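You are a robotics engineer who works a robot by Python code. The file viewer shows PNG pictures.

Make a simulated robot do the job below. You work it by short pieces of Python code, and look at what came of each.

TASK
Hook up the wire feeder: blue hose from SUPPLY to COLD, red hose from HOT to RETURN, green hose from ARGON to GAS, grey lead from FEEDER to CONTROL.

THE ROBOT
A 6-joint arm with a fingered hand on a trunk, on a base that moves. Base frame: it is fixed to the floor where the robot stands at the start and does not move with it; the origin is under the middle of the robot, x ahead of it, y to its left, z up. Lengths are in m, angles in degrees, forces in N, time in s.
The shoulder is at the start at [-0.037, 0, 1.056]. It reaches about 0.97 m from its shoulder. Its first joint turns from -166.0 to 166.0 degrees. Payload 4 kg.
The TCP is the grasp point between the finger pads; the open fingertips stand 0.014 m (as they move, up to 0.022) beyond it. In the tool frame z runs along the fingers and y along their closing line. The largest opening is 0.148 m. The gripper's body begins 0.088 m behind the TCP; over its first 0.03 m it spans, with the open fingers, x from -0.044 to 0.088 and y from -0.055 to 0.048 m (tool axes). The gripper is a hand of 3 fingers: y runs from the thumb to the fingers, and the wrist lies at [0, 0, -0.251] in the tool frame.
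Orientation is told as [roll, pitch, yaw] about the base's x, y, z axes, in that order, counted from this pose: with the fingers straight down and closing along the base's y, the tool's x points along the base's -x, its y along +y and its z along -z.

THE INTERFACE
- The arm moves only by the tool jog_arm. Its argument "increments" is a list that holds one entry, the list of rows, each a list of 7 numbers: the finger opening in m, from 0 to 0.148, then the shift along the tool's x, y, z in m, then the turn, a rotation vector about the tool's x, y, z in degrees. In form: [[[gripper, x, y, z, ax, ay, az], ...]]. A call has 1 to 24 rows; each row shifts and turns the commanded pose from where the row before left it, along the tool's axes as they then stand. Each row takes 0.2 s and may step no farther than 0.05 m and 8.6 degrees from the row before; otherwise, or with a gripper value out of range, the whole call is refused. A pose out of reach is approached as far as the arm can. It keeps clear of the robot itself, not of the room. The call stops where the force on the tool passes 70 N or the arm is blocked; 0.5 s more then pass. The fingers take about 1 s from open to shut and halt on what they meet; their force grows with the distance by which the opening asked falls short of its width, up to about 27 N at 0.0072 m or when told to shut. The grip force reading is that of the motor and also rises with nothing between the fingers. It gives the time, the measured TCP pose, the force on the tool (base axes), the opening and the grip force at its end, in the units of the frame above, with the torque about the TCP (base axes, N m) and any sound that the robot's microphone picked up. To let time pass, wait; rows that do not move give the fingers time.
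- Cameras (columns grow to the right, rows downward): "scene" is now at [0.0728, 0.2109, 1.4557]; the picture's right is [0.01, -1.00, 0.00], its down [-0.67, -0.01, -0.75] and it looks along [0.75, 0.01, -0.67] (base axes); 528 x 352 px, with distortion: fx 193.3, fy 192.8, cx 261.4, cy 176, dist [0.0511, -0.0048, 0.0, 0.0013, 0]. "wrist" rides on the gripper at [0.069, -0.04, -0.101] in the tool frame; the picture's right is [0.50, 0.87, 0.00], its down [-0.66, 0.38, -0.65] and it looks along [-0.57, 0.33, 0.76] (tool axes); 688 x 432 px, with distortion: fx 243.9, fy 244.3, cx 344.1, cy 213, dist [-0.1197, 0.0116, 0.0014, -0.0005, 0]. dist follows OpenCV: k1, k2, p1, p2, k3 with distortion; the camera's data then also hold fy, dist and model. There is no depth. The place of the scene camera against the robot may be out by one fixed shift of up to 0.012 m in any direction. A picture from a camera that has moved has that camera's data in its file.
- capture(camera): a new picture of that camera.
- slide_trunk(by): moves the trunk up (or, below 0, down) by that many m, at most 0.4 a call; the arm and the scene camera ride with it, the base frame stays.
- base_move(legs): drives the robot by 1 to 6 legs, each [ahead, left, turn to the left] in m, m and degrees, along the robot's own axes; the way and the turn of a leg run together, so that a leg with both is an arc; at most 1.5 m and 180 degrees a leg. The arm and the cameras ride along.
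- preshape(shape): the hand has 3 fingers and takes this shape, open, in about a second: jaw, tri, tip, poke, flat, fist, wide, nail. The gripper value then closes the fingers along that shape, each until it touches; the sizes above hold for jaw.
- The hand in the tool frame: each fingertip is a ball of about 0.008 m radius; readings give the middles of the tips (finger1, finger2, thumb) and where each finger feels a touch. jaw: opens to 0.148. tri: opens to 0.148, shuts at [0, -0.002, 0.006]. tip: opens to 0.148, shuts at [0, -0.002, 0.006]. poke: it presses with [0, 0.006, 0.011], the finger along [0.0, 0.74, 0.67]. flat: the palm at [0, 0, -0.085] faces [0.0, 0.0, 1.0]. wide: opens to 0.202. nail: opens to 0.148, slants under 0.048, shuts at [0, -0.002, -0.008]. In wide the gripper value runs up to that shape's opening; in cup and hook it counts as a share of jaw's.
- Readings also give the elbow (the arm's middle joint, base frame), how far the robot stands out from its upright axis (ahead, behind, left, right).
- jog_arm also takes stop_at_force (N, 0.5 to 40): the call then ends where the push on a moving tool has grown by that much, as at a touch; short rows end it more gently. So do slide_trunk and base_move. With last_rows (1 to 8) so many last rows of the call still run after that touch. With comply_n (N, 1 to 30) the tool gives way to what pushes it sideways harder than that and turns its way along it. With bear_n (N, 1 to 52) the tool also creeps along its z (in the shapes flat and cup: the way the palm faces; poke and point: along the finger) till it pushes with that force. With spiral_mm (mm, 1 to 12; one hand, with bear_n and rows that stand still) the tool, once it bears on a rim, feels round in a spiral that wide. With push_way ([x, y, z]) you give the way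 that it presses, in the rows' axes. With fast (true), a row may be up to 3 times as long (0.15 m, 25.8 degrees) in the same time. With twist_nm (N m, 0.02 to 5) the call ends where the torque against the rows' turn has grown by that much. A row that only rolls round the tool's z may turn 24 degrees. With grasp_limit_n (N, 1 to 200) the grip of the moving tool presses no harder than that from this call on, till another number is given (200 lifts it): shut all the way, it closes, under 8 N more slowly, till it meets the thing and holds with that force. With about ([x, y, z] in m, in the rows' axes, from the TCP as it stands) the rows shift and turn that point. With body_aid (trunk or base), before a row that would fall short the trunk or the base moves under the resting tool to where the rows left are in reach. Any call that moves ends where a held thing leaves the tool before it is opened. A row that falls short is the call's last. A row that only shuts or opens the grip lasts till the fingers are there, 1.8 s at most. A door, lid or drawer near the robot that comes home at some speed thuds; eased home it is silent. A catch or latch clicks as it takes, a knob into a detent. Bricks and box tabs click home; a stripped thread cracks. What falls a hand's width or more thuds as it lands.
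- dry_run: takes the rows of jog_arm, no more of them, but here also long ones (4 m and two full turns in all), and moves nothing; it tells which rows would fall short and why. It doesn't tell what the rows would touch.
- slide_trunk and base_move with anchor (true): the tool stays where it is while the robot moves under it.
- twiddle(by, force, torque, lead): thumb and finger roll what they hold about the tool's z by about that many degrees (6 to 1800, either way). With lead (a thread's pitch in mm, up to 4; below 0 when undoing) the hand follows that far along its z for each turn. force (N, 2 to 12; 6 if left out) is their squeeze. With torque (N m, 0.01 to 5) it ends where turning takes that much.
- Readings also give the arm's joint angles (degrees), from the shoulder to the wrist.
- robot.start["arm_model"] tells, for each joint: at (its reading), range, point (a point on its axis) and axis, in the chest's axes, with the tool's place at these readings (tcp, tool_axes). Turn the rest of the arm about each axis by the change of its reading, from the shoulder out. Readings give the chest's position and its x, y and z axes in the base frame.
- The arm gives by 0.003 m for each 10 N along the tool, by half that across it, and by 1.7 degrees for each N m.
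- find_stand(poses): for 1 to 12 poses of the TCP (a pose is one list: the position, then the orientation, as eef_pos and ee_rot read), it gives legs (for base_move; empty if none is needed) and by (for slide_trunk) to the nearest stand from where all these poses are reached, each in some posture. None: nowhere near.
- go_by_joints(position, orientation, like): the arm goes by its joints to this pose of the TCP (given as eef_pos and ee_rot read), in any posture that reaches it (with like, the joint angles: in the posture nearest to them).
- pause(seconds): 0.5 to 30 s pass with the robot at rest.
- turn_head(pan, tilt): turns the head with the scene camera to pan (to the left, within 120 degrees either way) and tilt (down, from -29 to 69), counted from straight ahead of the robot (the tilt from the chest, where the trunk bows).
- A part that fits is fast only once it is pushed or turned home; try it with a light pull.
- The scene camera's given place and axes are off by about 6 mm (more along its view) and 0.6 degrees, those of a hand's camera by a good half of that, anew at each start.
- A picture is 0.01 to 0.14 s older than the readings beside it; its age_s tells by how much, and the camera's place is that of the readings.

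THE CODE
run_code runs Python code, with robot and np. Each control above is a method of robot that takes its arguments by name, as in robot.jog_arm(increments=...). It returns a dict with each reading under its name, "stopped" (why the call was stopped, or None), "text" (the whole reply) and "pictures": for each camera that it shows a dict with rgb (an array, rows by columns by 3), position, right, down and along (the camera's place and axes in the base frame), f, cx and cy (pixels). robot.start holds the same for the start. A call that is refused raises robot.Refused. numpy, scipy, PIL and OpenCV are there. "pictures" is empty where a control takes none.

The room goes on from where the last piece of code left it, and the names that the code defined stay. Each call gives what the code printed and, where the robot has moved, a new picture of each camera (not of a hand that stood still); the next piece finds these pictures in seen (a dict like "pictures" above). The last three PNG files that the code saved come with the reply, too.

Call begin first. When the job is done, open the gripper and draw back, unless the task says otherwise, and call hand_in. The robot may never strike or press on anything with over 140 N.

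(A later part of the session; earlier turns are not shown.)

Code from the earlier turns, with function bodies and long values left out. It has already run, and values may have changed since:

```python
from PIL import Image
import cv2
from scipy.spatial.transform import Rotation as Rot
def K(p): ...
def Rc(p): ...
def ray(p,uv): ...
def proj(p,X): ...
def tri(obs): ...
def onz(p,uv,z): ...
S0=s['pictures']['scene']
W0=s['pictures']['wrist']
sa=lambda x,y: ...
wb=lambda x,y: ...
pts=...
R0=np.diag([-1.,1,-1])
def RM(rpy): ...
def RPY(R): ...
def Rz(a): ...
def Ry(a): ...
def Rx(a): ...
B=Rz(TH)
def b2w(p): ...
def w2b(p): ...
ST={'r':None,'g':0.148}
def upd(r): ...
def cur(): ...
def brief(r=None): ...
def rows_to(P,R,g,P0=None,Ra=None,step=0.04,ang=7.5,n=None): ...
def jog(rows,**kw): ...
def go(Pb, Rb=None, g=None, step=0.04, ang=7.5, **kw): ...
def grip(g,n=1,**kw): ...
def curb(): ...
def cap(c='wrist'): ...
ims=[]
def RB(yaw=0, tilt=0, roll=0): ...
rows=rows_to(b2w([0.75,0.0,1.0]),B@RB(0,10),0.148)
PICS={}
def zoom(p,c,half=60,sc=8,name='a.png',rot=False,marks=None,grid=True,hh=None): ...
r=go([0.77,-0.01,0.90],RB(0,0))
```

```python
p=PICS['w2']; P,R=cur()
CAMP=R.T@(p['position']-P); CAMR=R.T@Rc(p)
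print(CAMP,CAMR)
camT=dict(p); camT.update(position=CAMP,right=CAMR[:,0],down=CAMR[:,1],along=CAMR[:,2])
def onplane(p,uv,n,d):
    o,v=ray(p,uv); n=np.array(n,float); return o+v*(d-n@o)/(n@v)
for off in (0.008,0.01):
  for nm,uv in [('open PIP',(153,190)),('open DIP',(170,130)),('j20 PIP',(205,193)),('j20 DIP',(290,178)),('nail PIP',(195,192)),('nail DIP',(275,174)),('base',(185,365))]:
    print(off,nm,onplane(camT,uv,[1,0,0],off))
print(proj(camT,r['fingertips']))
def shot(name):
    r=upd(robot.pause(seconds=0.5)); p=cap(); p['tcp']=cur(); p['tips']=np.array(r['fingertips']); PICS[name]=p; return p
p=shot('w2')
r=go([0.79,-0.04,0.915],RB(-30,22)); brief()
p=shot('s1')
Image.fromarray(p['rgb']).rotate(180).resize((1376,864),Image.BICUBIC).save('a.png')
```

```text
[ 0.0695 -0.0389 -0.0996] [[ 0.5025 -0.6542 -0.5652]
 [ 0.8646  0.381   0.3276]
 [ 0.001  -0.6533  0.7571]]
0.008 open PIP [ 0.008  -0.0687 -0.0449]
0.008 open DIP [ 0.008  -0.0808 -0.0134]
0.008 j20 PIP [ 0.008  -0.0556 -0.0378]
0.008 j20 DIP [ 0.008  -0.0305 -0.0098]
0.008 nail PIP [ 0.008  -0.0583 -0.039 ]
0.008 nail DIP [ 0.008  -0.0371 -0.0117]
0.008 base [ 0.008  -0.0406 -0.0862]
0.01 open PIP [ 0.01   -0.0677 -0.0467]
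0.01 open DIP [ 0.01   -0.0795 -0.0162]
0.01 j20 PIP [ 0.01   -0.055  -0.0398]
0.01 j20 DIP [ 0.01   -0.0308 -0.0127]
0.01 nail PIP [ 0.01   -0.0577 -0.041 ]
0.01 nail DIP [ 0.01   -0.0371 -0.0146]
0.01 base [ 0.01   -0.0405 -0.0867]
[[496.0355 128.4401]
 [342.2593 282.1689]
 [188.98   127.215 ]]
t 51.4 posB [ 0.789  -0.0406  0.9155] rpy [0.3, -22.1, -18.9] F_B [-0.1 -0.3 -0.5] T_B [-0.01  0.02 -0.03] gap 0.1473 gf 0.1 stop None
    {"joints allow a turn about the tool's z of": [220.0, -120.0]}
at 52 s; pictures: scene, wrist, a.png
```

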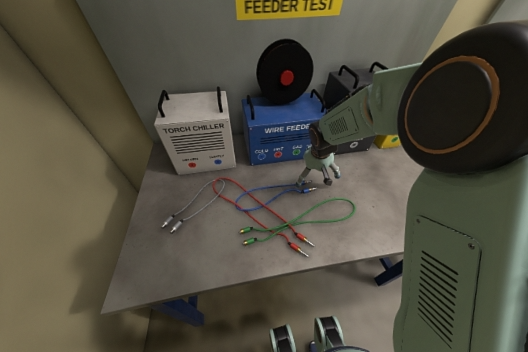

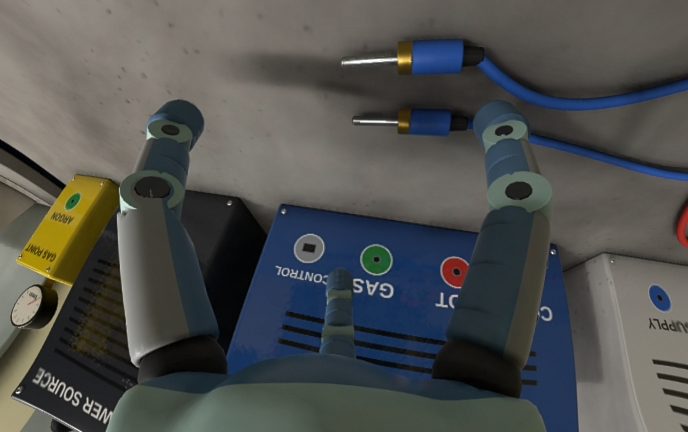

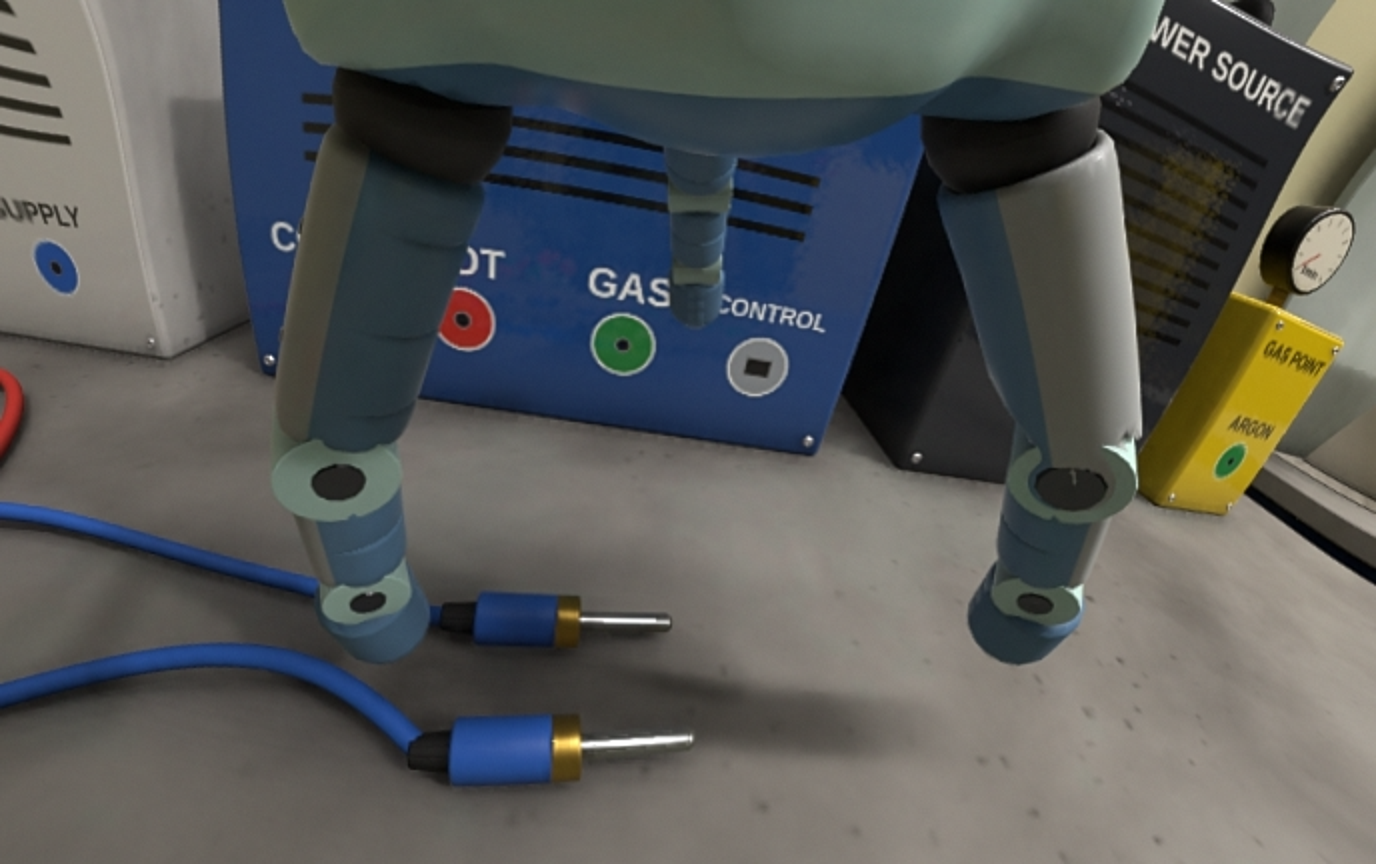

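```python
views=[('s2',[0.79,0.04,0.925],RB(-55,15)),('s3',[0.79,0.10,0.93],RB(-10,25)),('s4',[0.78,-0.10,0.94],RB(10,15,0)),('s5',[0.76,0.05,0.97],RB(-30,0,15)),('s6',[0.78,0.20,0.94],RB(-60,5,-10))]
for n,Pb,Rb in views:
    r=go(Pb,Rb); brief(); shot(n)
Image.fromarray(np.vstack([np.hstack([PICS[n]['rgb'][::-1,::-1] for n in ns]) for ns in (['s2','s3'],['s4','s5'])])).save('a.png')
```

```text
t 53.2 posB [0.7908 0.0404 0.9243] rpy [-0.3, -15.3, -43.7] F_B [-0.5  0.3 -0.2] T_B [-0.02 -0.01  0.04] gap 0.1473 gf 0.1 stop None
    {"joints allow a turn about the tool's z of": [190.0, -150.0]}
t 55.5 posB [0.7894 0.1007 0.9325] rpy [0.3, -25.1, 0.6] F_B [-0.2 -0.3  0. ] T_B [ 0.01  0.02 -0.01] gap 0.1473 gf 0.1 stop None
    {"joints allow a turn about the tool's z of": [220.0, -120.0]}
t 57.6 posB [ 0.7828 -0.0999  0.9391] rpy [0.4, -14.9, 21.2] F_B [0.3 0.9 0.3] T_B [-0.01  0.02 -0.01] gap 0.1473 gf 0.1 stop None
    {"joints allow a turn about the tool's z of": [300.0, -40.0]}
t 59.7 posB [0.7582 0.0487 0.9683] rpy [15.2, -0.1, -19.0] F_B [ 0.2 -0.1  0.1] T_B [0.04 0.03 0.01] gap 0.1473 gf 0.1 stop None
    {"joints allow a turn about the tool's z of": [250.0, -90.0]}
t 61.8 posB [0.7787 0.1998 0.9411] rpy [-10.6, -5.2, -48.8] F_B [ 0.1  0.3 -0.3] T_B [ 0.03 -0.02  0.  ] gap 0.1473 gf 0.1 stop None
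    {"joints allow a turn about the tool's z of": [180.0, -160.0]}
at 62 s; pictures: scene, wrist, a.png
```

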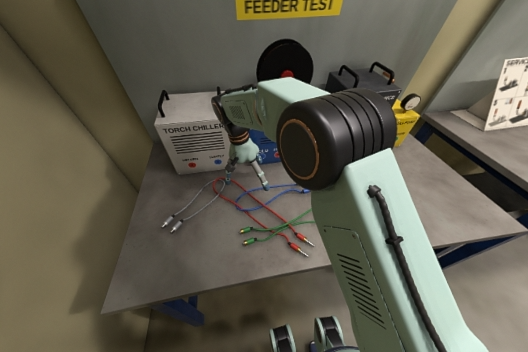

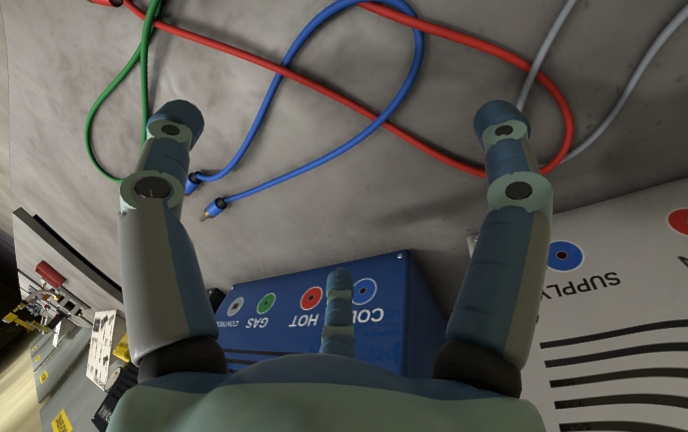

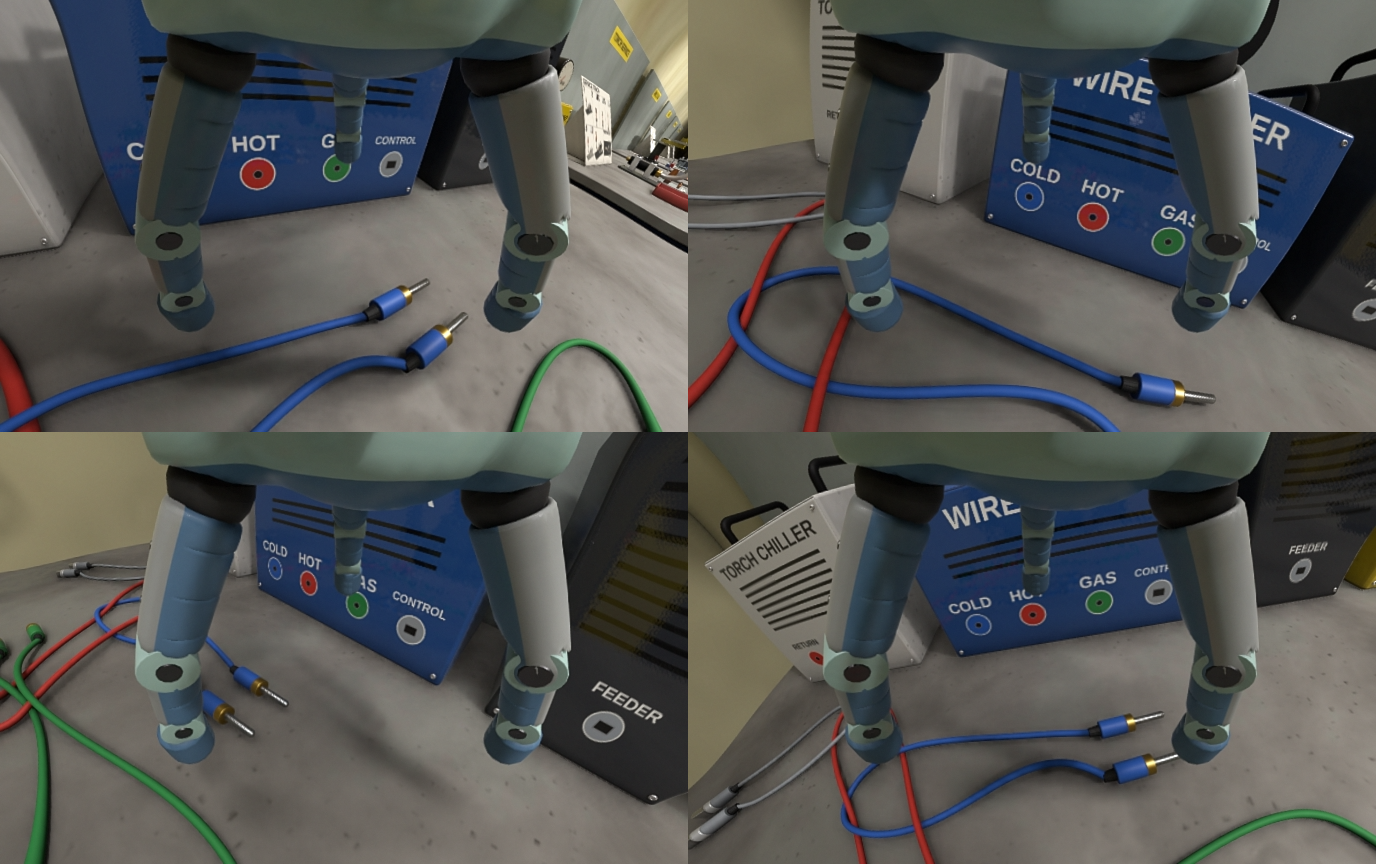

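```python
views=[('s7',[0.79,0.33,0.925],RB(-25,20)),('y1',[0.70,0.47,0.90],RB(0,0)),('y2',[0.68,0.48,0.90],RB(-75,0)),('g1',[0.62,0.245,0.90],RB(-30,0))]
for n,Pb,Rb in views:
    r=go(Pb,Rb); brief(); shot(n)
    if r['stopped']: break
Image.fromarray(np.vstack([np.hstack([PICS[n]['rgb'][::-1,::-1] for n in ns]) for ns in (['s7','y1'],['y2','g1'])])).save('a.png')
```

```text
t 64.0 posB [0.7897 0.3305 0.9237] rpy [-0.1, -20.3, -14.1] F_B [ 0.3 -0.7  0. ] T_B [ 0.    0.01 -0.02] gap 0.1473 gf 0.0 stop None
    {"joints allow a turn about the tool's z of": [180.0, -160.0]}
t 65.9 posB [0.7006 0.4728 0.9028] rpy [0.4, 0.0, 11.0] F_B [-0.4  0.1  0.6] T_B [ 0.02 -0.01  0.  ] gap 0.1473 gf 0.0 stop None
    {"joints allow a turn about the tool's z of": [210.0, -120.0]}
t 69.1 posB [0.6799 0.4776 0.8988] rpy [0.1, -0.2, -63.9] F_B [ 0.6 -0.8  0.5] T_B [-0.02  0.01  0.  ] gap 0.1473 gf 0.1 stop None
    {"joints allow a turn about the tool's z of": [140.0, -200.0]}
t 71.4 posB [0.6194 0.2461 0.9016] rpy [0.2, 0.1, -18.9] F_B [ 0.5 -0.8  0.3] T_B [-0.   -0.01  0.01] gap 0.1473 gf 0.0 stop None
    {"joints allow a turn about the tool's z of": [200.0, -140.0]}
at 72 s; pictures: scene, wrist, a.png
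```

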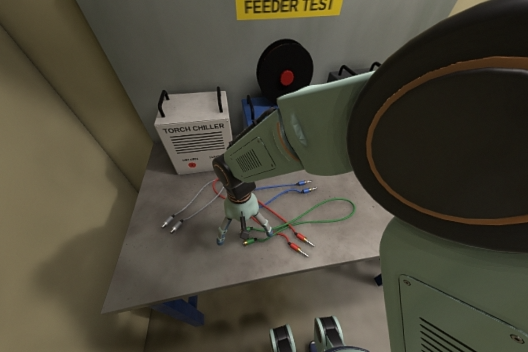

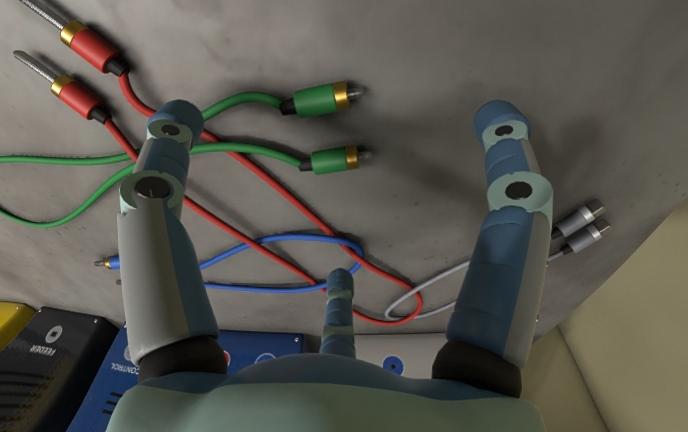

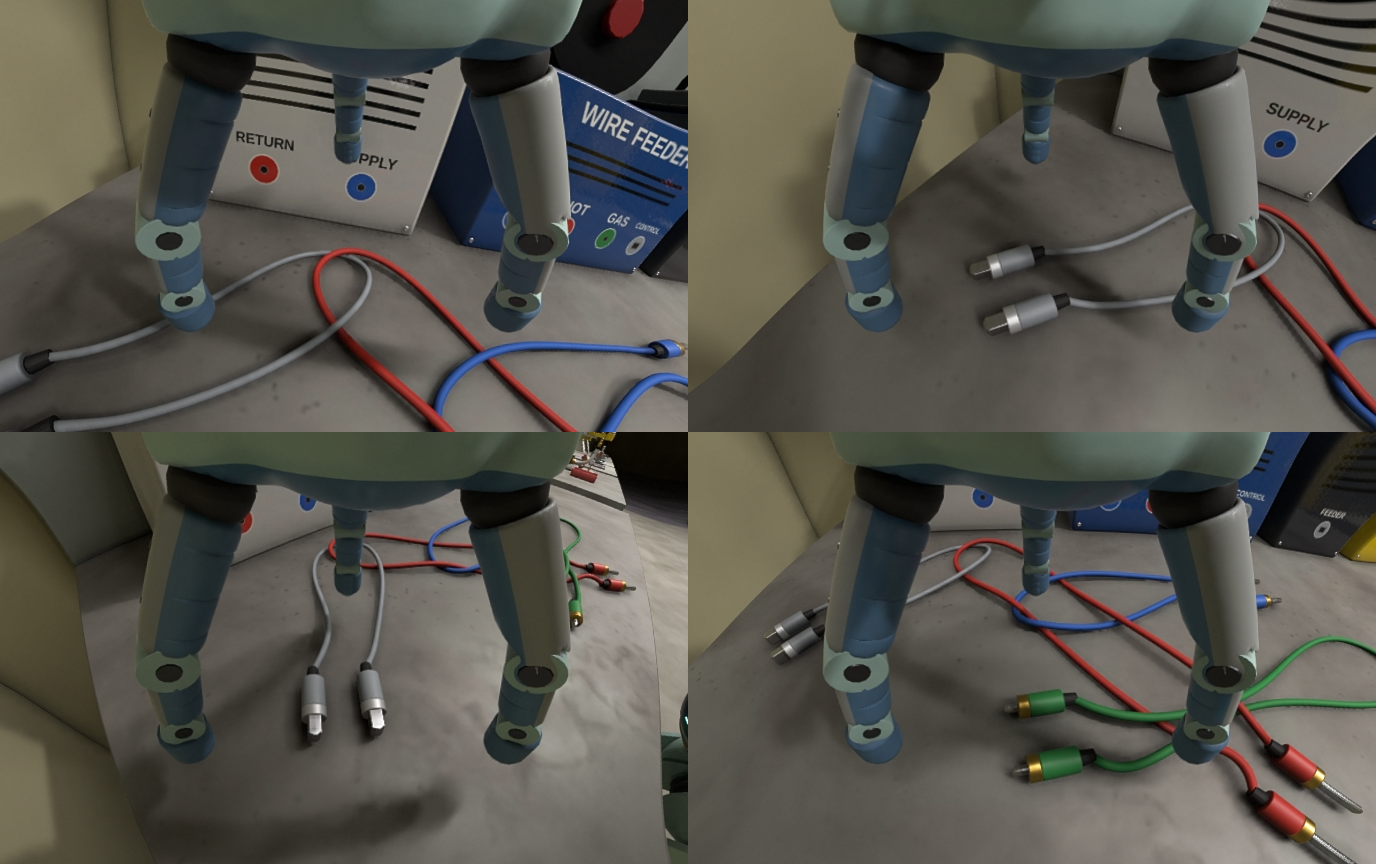

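```python
zoom(PICS['y1'],(355,140),65,10,'a.png',hh=50)
zoom(PICS['y2'],(344,160),65,10,'b.png',hh=50)
zoom(PICS['g1'],(330,130),65,10,'c.png',hh=55)
```

```text
at 72 s; pictures: a.png, b.png, c.png
```

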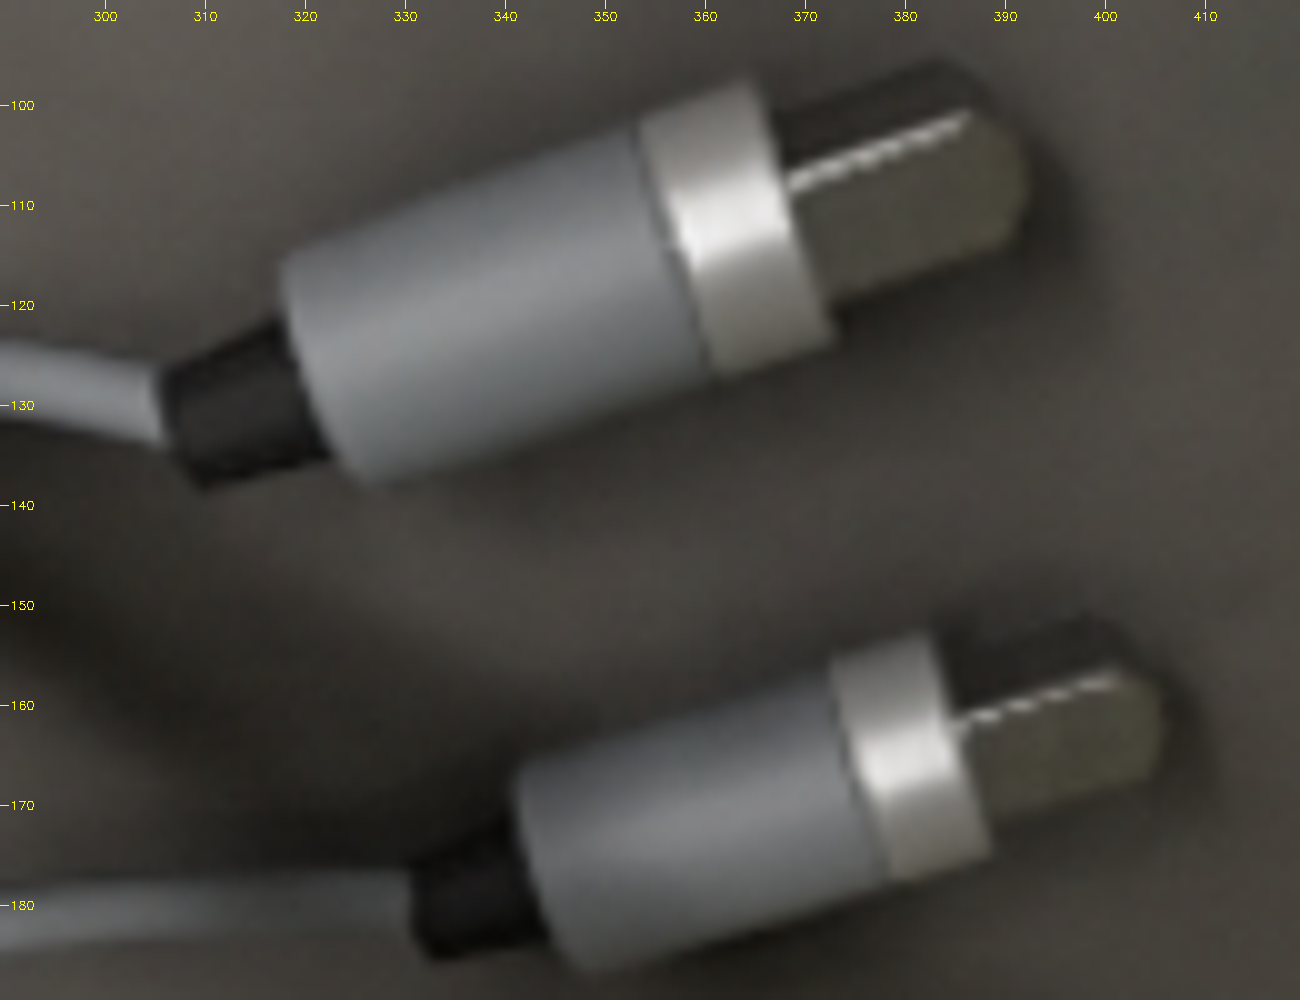

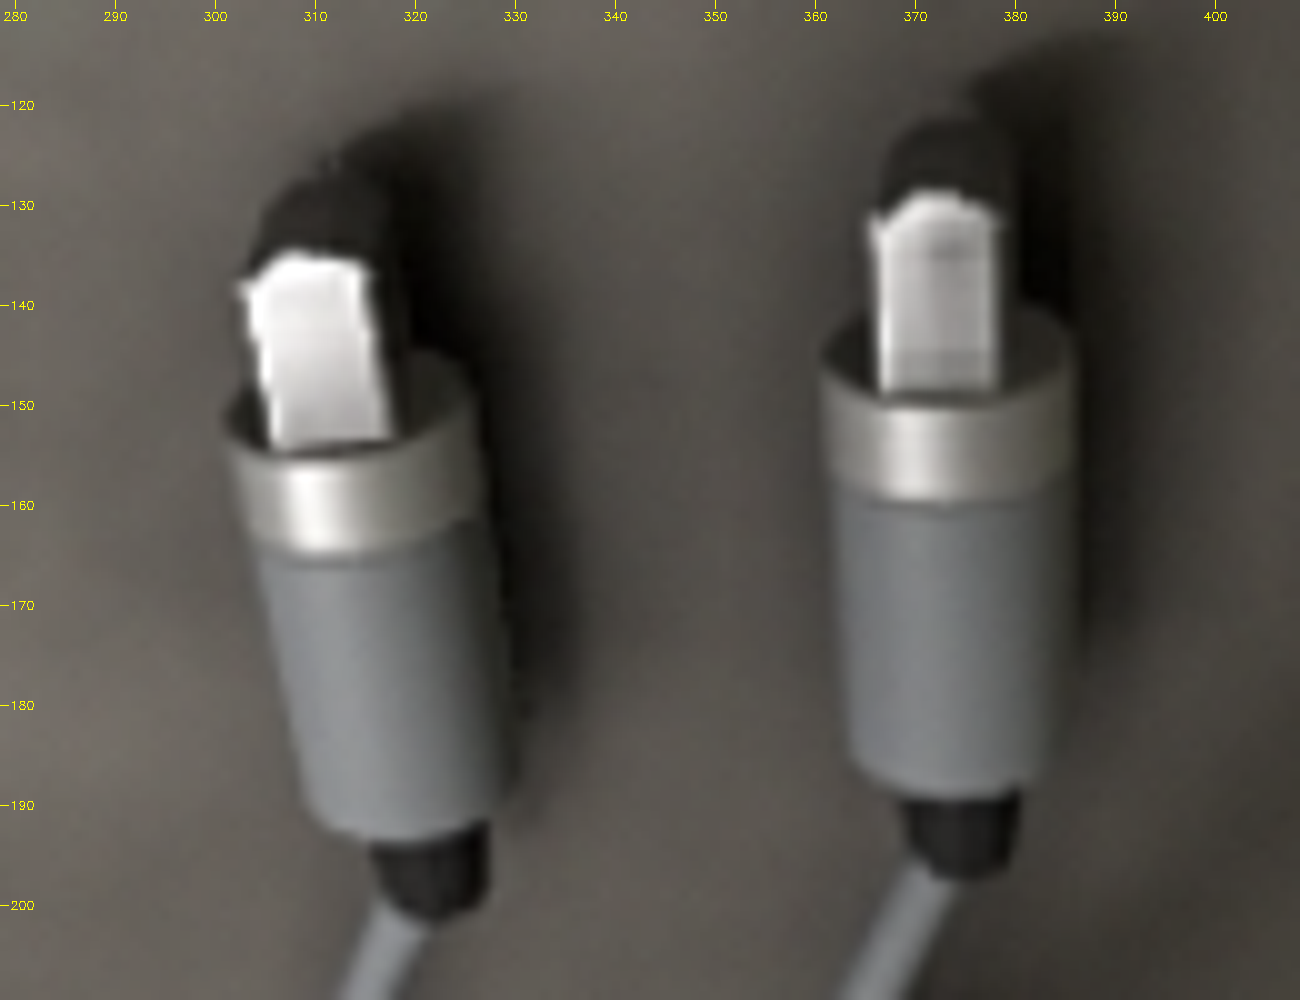

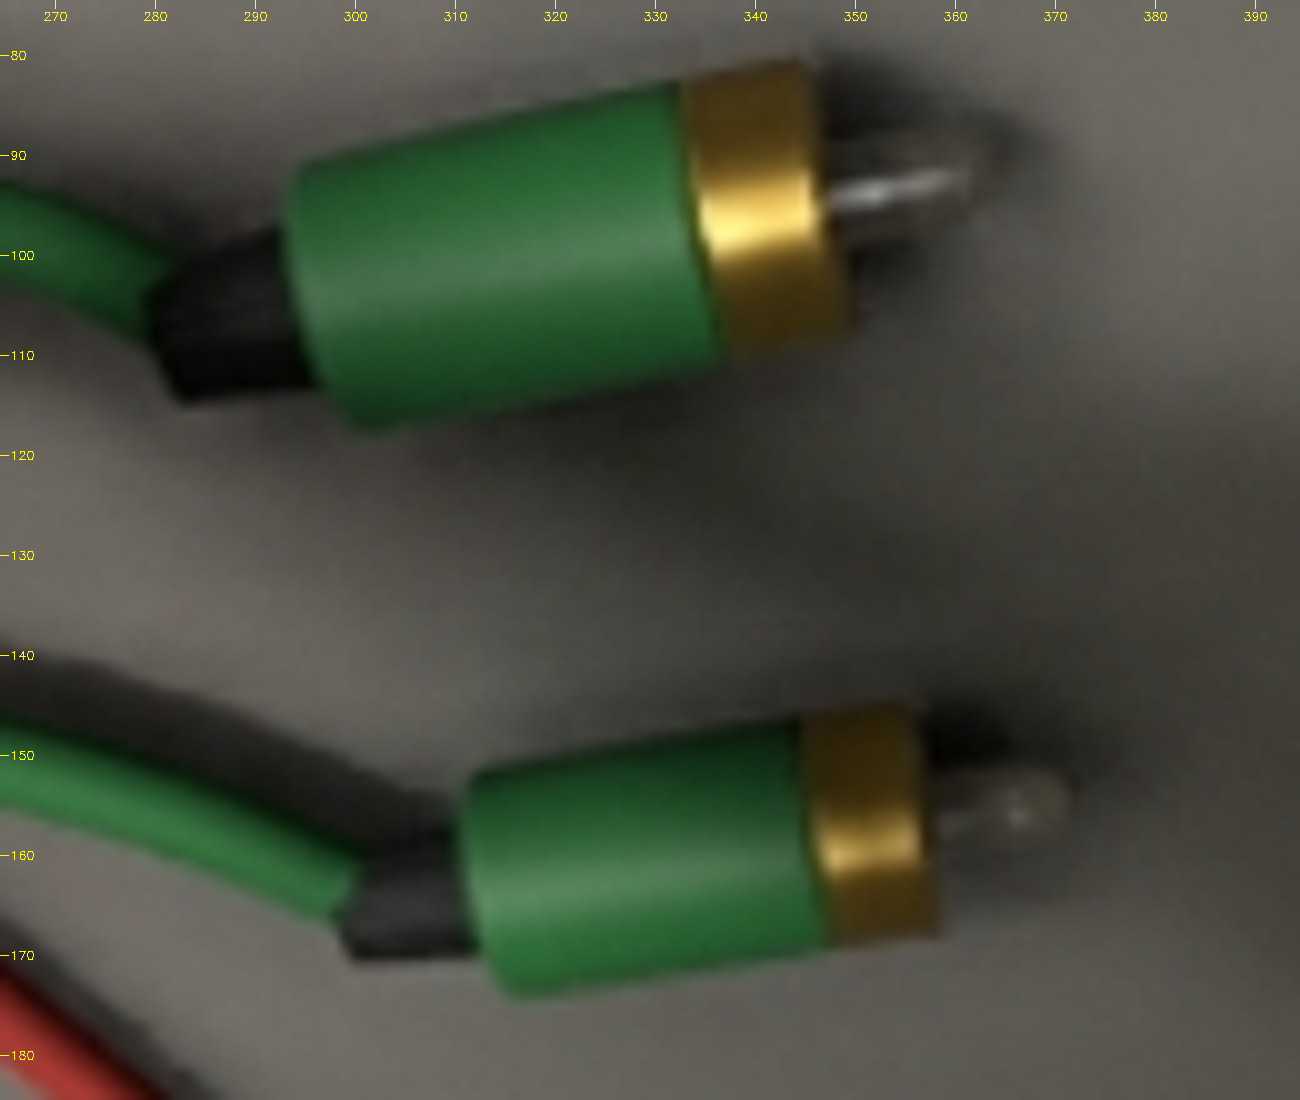

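```python
SOCK={'RETURN':[0.921,0.4228,0.893],'SUPPLY':[0.921,0.3223,0.893],'COLD':[0.921,0.14,0.893],'HOT':[0.921,0.0688,0.893],'GAS':[0.921,-0.0122,0.893],'CONTROL':[0.921,-0.0817,0.893],'FEEDER':[0.921,-0.2723,0.893],'ARGON':[0.921,-0.44,0.893]}
SOCK={k:np.array(v) for k,v in SOCK.items()}
def rectify(p,c,half=0.026,res=0.0004,e1=(0,-1,0),e2=(0,0,-1)):
    n=int(round(half/res)); g=np.arange(-n,n+1)*res
    a,b=np.meshgrid(g,g)
    X=np.array(c)+a[...,None]*np.array(e1)+b[...,None]*np.array(e2)
    uv=proj(p,X.reshape(-1,3)@B.T).reshape(a.shape+(2,)).astype(np.float32)
    return cv2.remap(p['rgb'],uv[...,0],uv[...,1],cv2.INTER_CUBIC)
names=['w2','s1','s2','s3','s4','s5','s6','s7','y1','g1']
rowsim=[]
for k in SOCK:
    rowsim.append(np.hstack([rectify(PICS[n],SOCK[k]) for n in names]))
Image.fromarray(np.vstack(rowsim)).save('a.png')
```

```text
at 72 s; pictures: a.png
```

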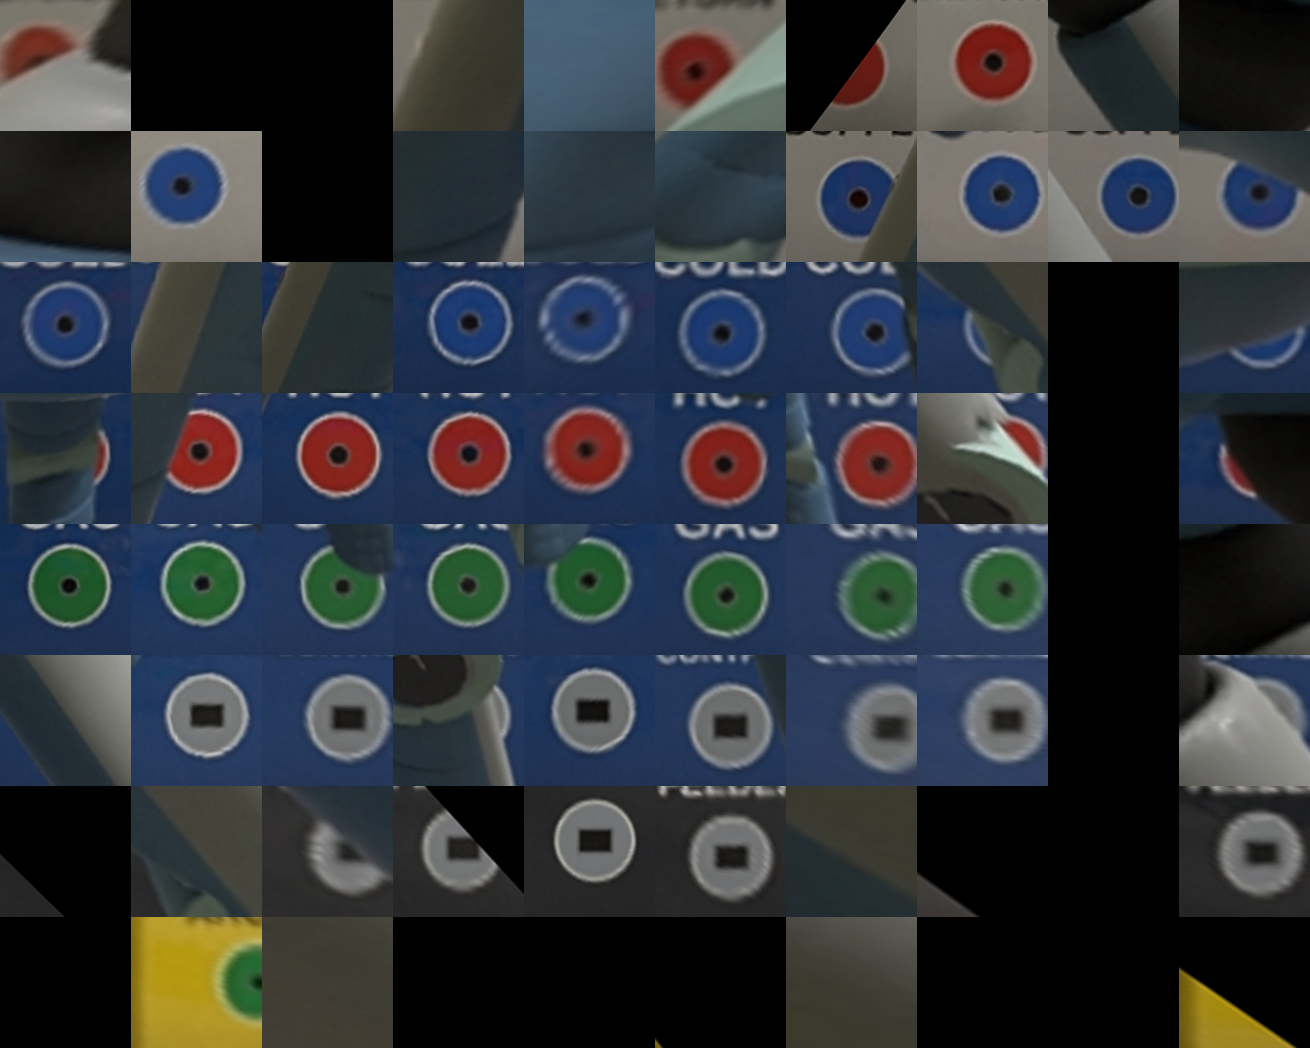

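```python
from scipy.optimize import least_squares
approx={'RETURN':{'s7':(993,62)},
'SUPPLY':{'s1':(182,185),'s6':(859,198),'s7':(1002,193),'y1':(1139,196),'g1':(1259,192)},
'COLD':{'w2':(65,324),'s3':(469,322),'s4':(584,319),'s5':(721,333),'s6':(875,332)},
'HOT':{'s1':(200,451),'s2':(339,454),'s3':(469,453),'s4':(586,449),'s5':(723,464),'s6':(879,464)},
'GAS':{'w2':(69,585),'s1':(202,583),'s2':(342,586),'s3':(468,585),'s4':(589,580),'s5':(726,595),'s6':(884,596),'s7':(1005,589)},
'CONTROL':{'s1':(207,715),'s2':(348,718),'s4':(592,711),'s5':(730,726),'s7':(1006,720)},
'FEEDER':{'s4':(595,840),'s5':(731,857),'g1':(1261,853)}}
def holec(p,c,k,res=0.0002):
    c=np.array(c,float)
    for it in range(3):
        im=rectify(p,c,0.012,res).astype(float); v=im.max(2); n=v.shape[0]//2
        yy,xx=np.mgrid[-n:n+1,-n:n+1]*res; rr=np.hypot(xx,yy)
        rm=0.0095 if k in('CONTROL','FEEDER') else 0.006
        bg=np.median(v[(rr>rm)&(rr<0.012)]); lo=v[rr<rm].min()
        w=np.clip((bg*0.75+lo*0.25-v)/(0.5*(bg-lo)),0,1)*(rr<rm)
        dx,dy=(w*xx).sum()/w.sum(),(w*yy).sum()/w.sum()
        c=c+[0,-dx,-dy]
    return c,proj(p,b2w(c))[0],w.sum()*res*res
OBS=[]
for k,d in approx.items():
    i=list(SOCK).index(k)
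    for n,(x,y) in d.items():
        j=names.index(n)
        c=SOCK[k]+[0,-(x-131*j-65)*0.0004,-(y-131*i-65)*0.0004]
        c,uv,ar=holec(PICS[n],c,k); OBS.append((n,k,uv))
for n in names:
    p=PICS[n];P,R=p['tcp']; print(n,R.T@(p['position']-P),np.degrees(Rot.from_matrix(CAMR.T@R.T@Rc(p)).as_rotvec()))
```

```text
w2 [ 0.0694 -0.0389 -0.0997] [0.0325 0.011  0.0014]
s1 [ 0.068  -0.0393 -0.0998] [-0.0121  0.1037  0.248 ]
s2 [ 0.0688 -0.0394 -0.1008] [-0.0592 -0.03    0.1845]
s3 [ 0.0685 -0.0402 -0.0981] [-0.1076 -0.0098  0.1589]
s4 [ 0.0698 -0.0383 -0.1025] [-0.05   -0.1056  0.2298]
s5 [ 0.0695 -0.0401 -0.0994] [ 0.0585 -0.0137  0.1161]
s6 [ 0.0696 -0.0391 -0.1001] [-0.0628 -0.1235  0.2285]
s7 [ 0.0683 -0.0383 -0.1007] [-0.137  -0.056   0.2451]
y1 [ 0.0691 -0.0397 -0.0995] [-0.0595 -0.1213  0.2124]
g1 [ 0.069  -0.0399 -0.0998] [-0.1481  0.0786  0.1202]
at 72 s; pictures: none, as the robot has not moved
```

```python
def corr(p,x):
    q=dict(p); R=Rc(p); R2=R@Rot.from_rotvec(x[3:6]).as_matrix()
    q.update(position=np.array(p['position'])+R@x[:3],right=R2[:,0],down=R2[:,1],along=R2[:,2]); return q
def fromtcp(p,CP,CR):
    P,R=p['tcp'];q=dict(p);R2=R@CR
    q.update(position=P+R@CP,right=R2[:,0],down=R2[:,1],along=R2[:,2]); return q
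CAMP=np.mean([PICS[n]['tcp'][1].T@(PICS[n]['position']-PICS[n]['tcp'][0]) for n in names],0)
CAMR=Rot.from_matrix([PICS[n]['tcp'][1].T@Rc(PICS[n]) for n in names]).mean().as_matrix()
print(CAMP,CAMR)
keys=list(approx)
def BA(mode,OBS,keys):
    def f(x):
        res=[]
        for n,k,uv in OBS:
            p=PICS[n] if mode==0 else fromtcp(PICS[n],CAMP,CAMR)
            i=keys.index(k)
            res+=list(proj(corr(p,x),b2w(x[6+3*i:9+3*i]))[0]-uv)
        res+=list(x[:3]/0.004*0.5)+list(x[3:6]/0.007*0.5)
        return np.array(res)
    x0=np.r_[np.zeros(6),np.concatenate([SOCK[k] for k in keys])]
    o=least_squares(f,x0,x_scale=0.01)
    cov=np.linalg.pinv(o.jac.T@o.jac)*np.mean(o.fun**2)
    print('rms',np.sqrt(np.mean(o.fun[:-6]**2)),o.x[:3],np.degrees(o.x[3:6]),'sd',np.sqrt(np.diag(cov))[:3],np.degrees(np.sqrt(np.diag(cov))[3:6]))
    for i,k in enumerate(keys): print(k,o.x[6+3*i:9+3*i],np.sqrt(np.diag(cov))[6+3*i:9+3*i])
    return o
o0=BA(0,OBS,keys);o1=BA(1,OBS,keys)
for (n,k,uv),e in zip(OBS,o0.fun[:-6].reshape(-1,2)): print(n,k,np.round(e,2),end='; ')
```

```text
[ 0.069  -0.0393 -0.1   ] [[ 0.5002 -0.6552 -0.5661]
 [ 0.8659  0.378   0.3276]
 [-0.0006 -0.654   0.7565]]
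rms 0.41980694700253224 [ 0.0063  0.0017 -0.0001] [-0.1018 -0.3923 -0.3021] sd [0.0005 0.0007 0.0005] [0.0972 0.0761 0.0416]
RETURN [-0.4146 -0.0209  1.4587] [0.0014 0.0028 0.003 ]
SUPPLY [0.9142 0.3199 0.8985] [0.0007 0.0004 0.0007]
COLD [0.9145 0.1401 0.8984] [0.0005 0.0005 0.0007]
HOT [0.9152 0.07   0.8987] [0.0005 0.0004 0.0007]
GAS [ 0.9158 -0.0094  0.8987] [0.0004 0.0004 0.0007]
CONTROL [ 0.9164 -0.0793  0.899 ] [0.0005 0.0005 0.0007]
FEEDER [ 0.9202 -0.2712  0.8985] [0.0012 0.0009 0.001 ]
rms 0.37079681060156644 [ 0.0046  0.0006 -0.0001] [-0.2792 -0.2548 -0.2676] sd [0.0005 0.0006 0.0004] [0.0854 0.0671 0.0365]
RETURN [ 6.9996  2.4652 -1.6648] [0.0065 0.0125 0.0133]
SUPPLY [0.9134 0.3191 0.8983] [0.0006 0.0003 0.0006]
COLD [0.9155 0.1391 0.8986] [0.0004 0.0004 0.0006]
HOT [0.9158 0.0691 0.8982] [0.0004 0.0004 0.0006]
GAS [ 0.9167 -0.011   0.8982] [0.0003 0.0004 0.0006]
CONTROL [ 0.9171 -0.081   0.898 ] [0.0005 0.0004 0.0007]
FEEDER [ 0.9182 -0.2699  0.8987] [0.0011 0.0008 0.0009]
s7 RETURN [ 0. -0.]; s1 SUPPLY [0.01 0.09]; s6 SUPPLY [-0.02 -0.21]; s7 SUPPLY [-0.54  0.08]; y1 SUPPLY [ 0.47 -0.02]; g1 SUPPLY [0.02 0.31]; w2 COLD [-0.59  0.4 ]; s3 COLD [0.84 0.45]; s4 COLD [-0.22 -0.78]; s5 COLD [0.27 0.37]; s6 COLD [-0.55 -0.49]; s1 HOT [0.18 0.3 ]; s2 HOT [ 0.35 -0.7 ]; s3 HOT [0.11 0.49]; s4 HOT [-0.39 -0.81]; s5 HOT [-0.08  0.65]; s6 HOT [-0.59 -0.04]; w2 GAS [-0.53  0.14]; s1 GAS [0.31 0.31]; s2 GAS [ 0.47 -0.73]; s3 GAS [-0.1   0.46]; s4 GAS [ 0.1 -0.8]; s5 GAS [0.22 0.43]; s6 GAS [-0.36  0.05]; s7 GAS [-0.15 -0.27]; s1 CONTROL [-0.05  0.61]; s2 CONTROL [ 0.28 -0.39]; s4 CONTROL [ 0.24 -0.66]; s5 CONTROL [-0.06  0.57]; s7 CONTROL [-0.11 -0.13]; s4 FEEDER [ 0.39 -0.29]; s5 FEEDER [-0.38  0.97]; g1 FEEDER [ 0.29 -0.36];
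at 72 s; pictures: none, as the robot has not moved
```

```python
r=go([0.70,0.20,0.96],RB(-30,10)); r=go([0.79,0.09,0.93],RB(-30,22))
log=[]
for i,d in enumerate([[0,0,0],[0.001,0,0],[0.001,0,0],[0.001,0,0],[0,0.001,0],[0,0.001,0],[0,0,0.001],[-0.003,-0.002,-0.001],[0,0,0]]):
    R=cur()[1]; dt=R.T@b2w(d)
    r=jog([[0.148]+list(dt)+[0,0,0]]); p=shot('n%d'%i)
    hs=[holec(corr(p,o0.x),o0.x[6+3*keys.index(k):9+3*keys.index(k)],k)[1] for k in ('HOT','GAS')]
    print(d,w2b(r['eef_pos']),w2b(p['tcp'][0]),ST['r']['ee_rot'],w2b(p['position']),hs)
```

```text
[0, 0, 0] [0.7912 0.0876 0.9295] [0.7911 0.0879 0.9296] [-0.1, -21.8, -18.9] [0.6843 0.1054 0.9973] [array([330.3193, 238.8212]), array([259.6963, 226.7156])]
[0.001, 0, 0] [0.7924 0.0897 0.9296] [0.7924 0.0896 0.9296] [-0.1, -21.8, -18.9] [0.6854 0.1057 0.9979] [array([330.4782, 238.252 ]), array([259.4738, 226.1184])]
[0.001, 0, 0] [0.7936 0.0892 0.9307] [0.7936 0.0892 0.9308] [-0.1, -21.8, -18.9] [0.6857 0.105  0.9973] [array([330.579 , 237.8454]), array([259.272 , 225.6766])]
[0.001, 0, 0] [0.7943 0.0874 0.9294] [0.7944 0.0874 0.9295] [-0.1, -21.8, -18.9] [0.6869 0.1046 0.9965] [array([330.6536, 237.5078]), array([259.2243, 225.2909])]
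[0, 0.001, 0] [0.7945 0.0895 0.9311] [0.7946 0.0896 0.9311] [-0.1, -21.8, -18.9] [0.6869 0.1067 0.9973] [array([329.2171, 237.1791]), array([257.8047, 224.9714])]
[0, 0.001, 0] [0.7946 0.0896 0.9311] [0.7946 0.0896 0.9311] [-0.1, -21.8, -18.9] [0.6868 0.1066 0.9973] [array([329.2357, 237.1599]), array([257.824 , 224.9461])]
[0, 0, 0.001] [0.7943 0.0898 0.9305] [0.7943 0.0898 0.9305] [-0.1, -21.8, -18.9] [0.6863 0.1071 0.9979] [array([328.4722, 236.0429]), array([257.327 , 223.9544])]
[-0.003, -0.002, -0.001] [0.7909 0.0889 0.93  ] [0.7917 0.0886 0.9294] [-0.1, -21.8, -18.9] [0.683  0.1044 0.9975] [array([331.0385, 238.4257]), array([260.287 , 226.3024])]
[0, 0, 0] [0.7917 0.0886 0.9294] [0.7917 0.0886 0.9294] [-0.1, -21.8, -18.9] [0.683  0.1044 0.9975] [array([331.0496, 238.4407]), array([260.3072, 226.3065])]
at 83 s; pictures: scene, wrist
```

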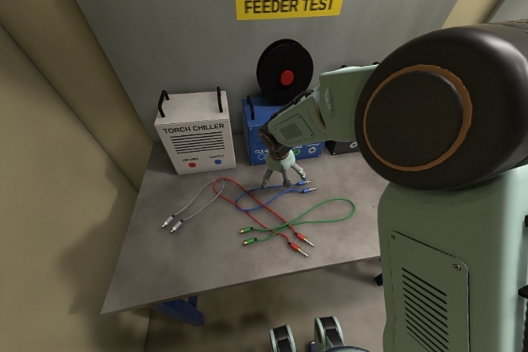

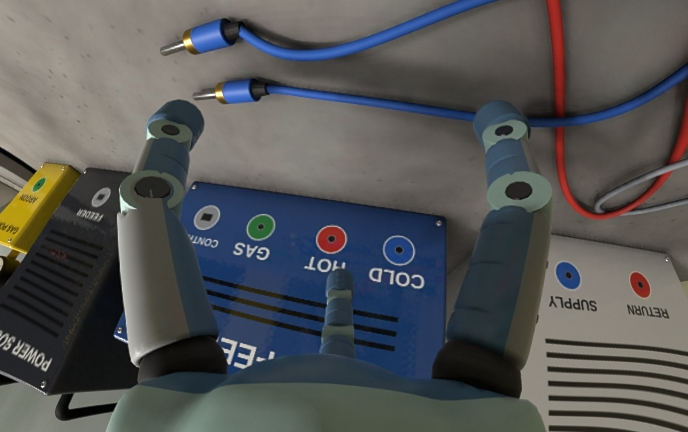

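```python
avg=np.mean([PICS[n]['rgb'].astype(float) for n in PICS if n not in('w1',)],0)
pa=dict(camT); pa['rgb']=np.clip(avg*1.4,0,255).astype(np.uint8)
a=zoom(pa,(165,150),55,6,None,hh=62);b=zoom(pa,(510,150),55,6,None,hh=62)
Image.fromarray(np.hstack([a,b])).save('a.png')
zoom(pa,(340,310),40,8,'b.png',hh=55)
def blob(v,c,r):
    c=np.array(c,float)
    for _ in range(4):
        yy,xx=np.mgrid[0:v.shape[0],0:v.shape[1]]; m=((xx-c[0])/r[0])**2+((yy-c[1])/r[1])**2<1
        lo,hi=np.percentile(v[m],[5,90]); w=np.clip((hi*0.7+lo*0.3-v)/(0.4*(hi-lo)),0,1)*m
        c=np.array([(w*xx).sum(),(w*yy).sum()])/w.sum()
    return c
v=avg[...,1]
CAPS=[blob(v,(153,190),(21,13)),blob(v,(518,190),(19,13)),blob(v,(170,130),(13,8)),blob(v,(504,130),(13,8))]
print(CAPS)
```

```text
[array([153.2488, 187.2019]), array([518.1968, 190.3728]), array([170.3057, 129.363 ]), array([503.4873, 130.1058])]
at 83 s; pictures: a.png, b.png
```

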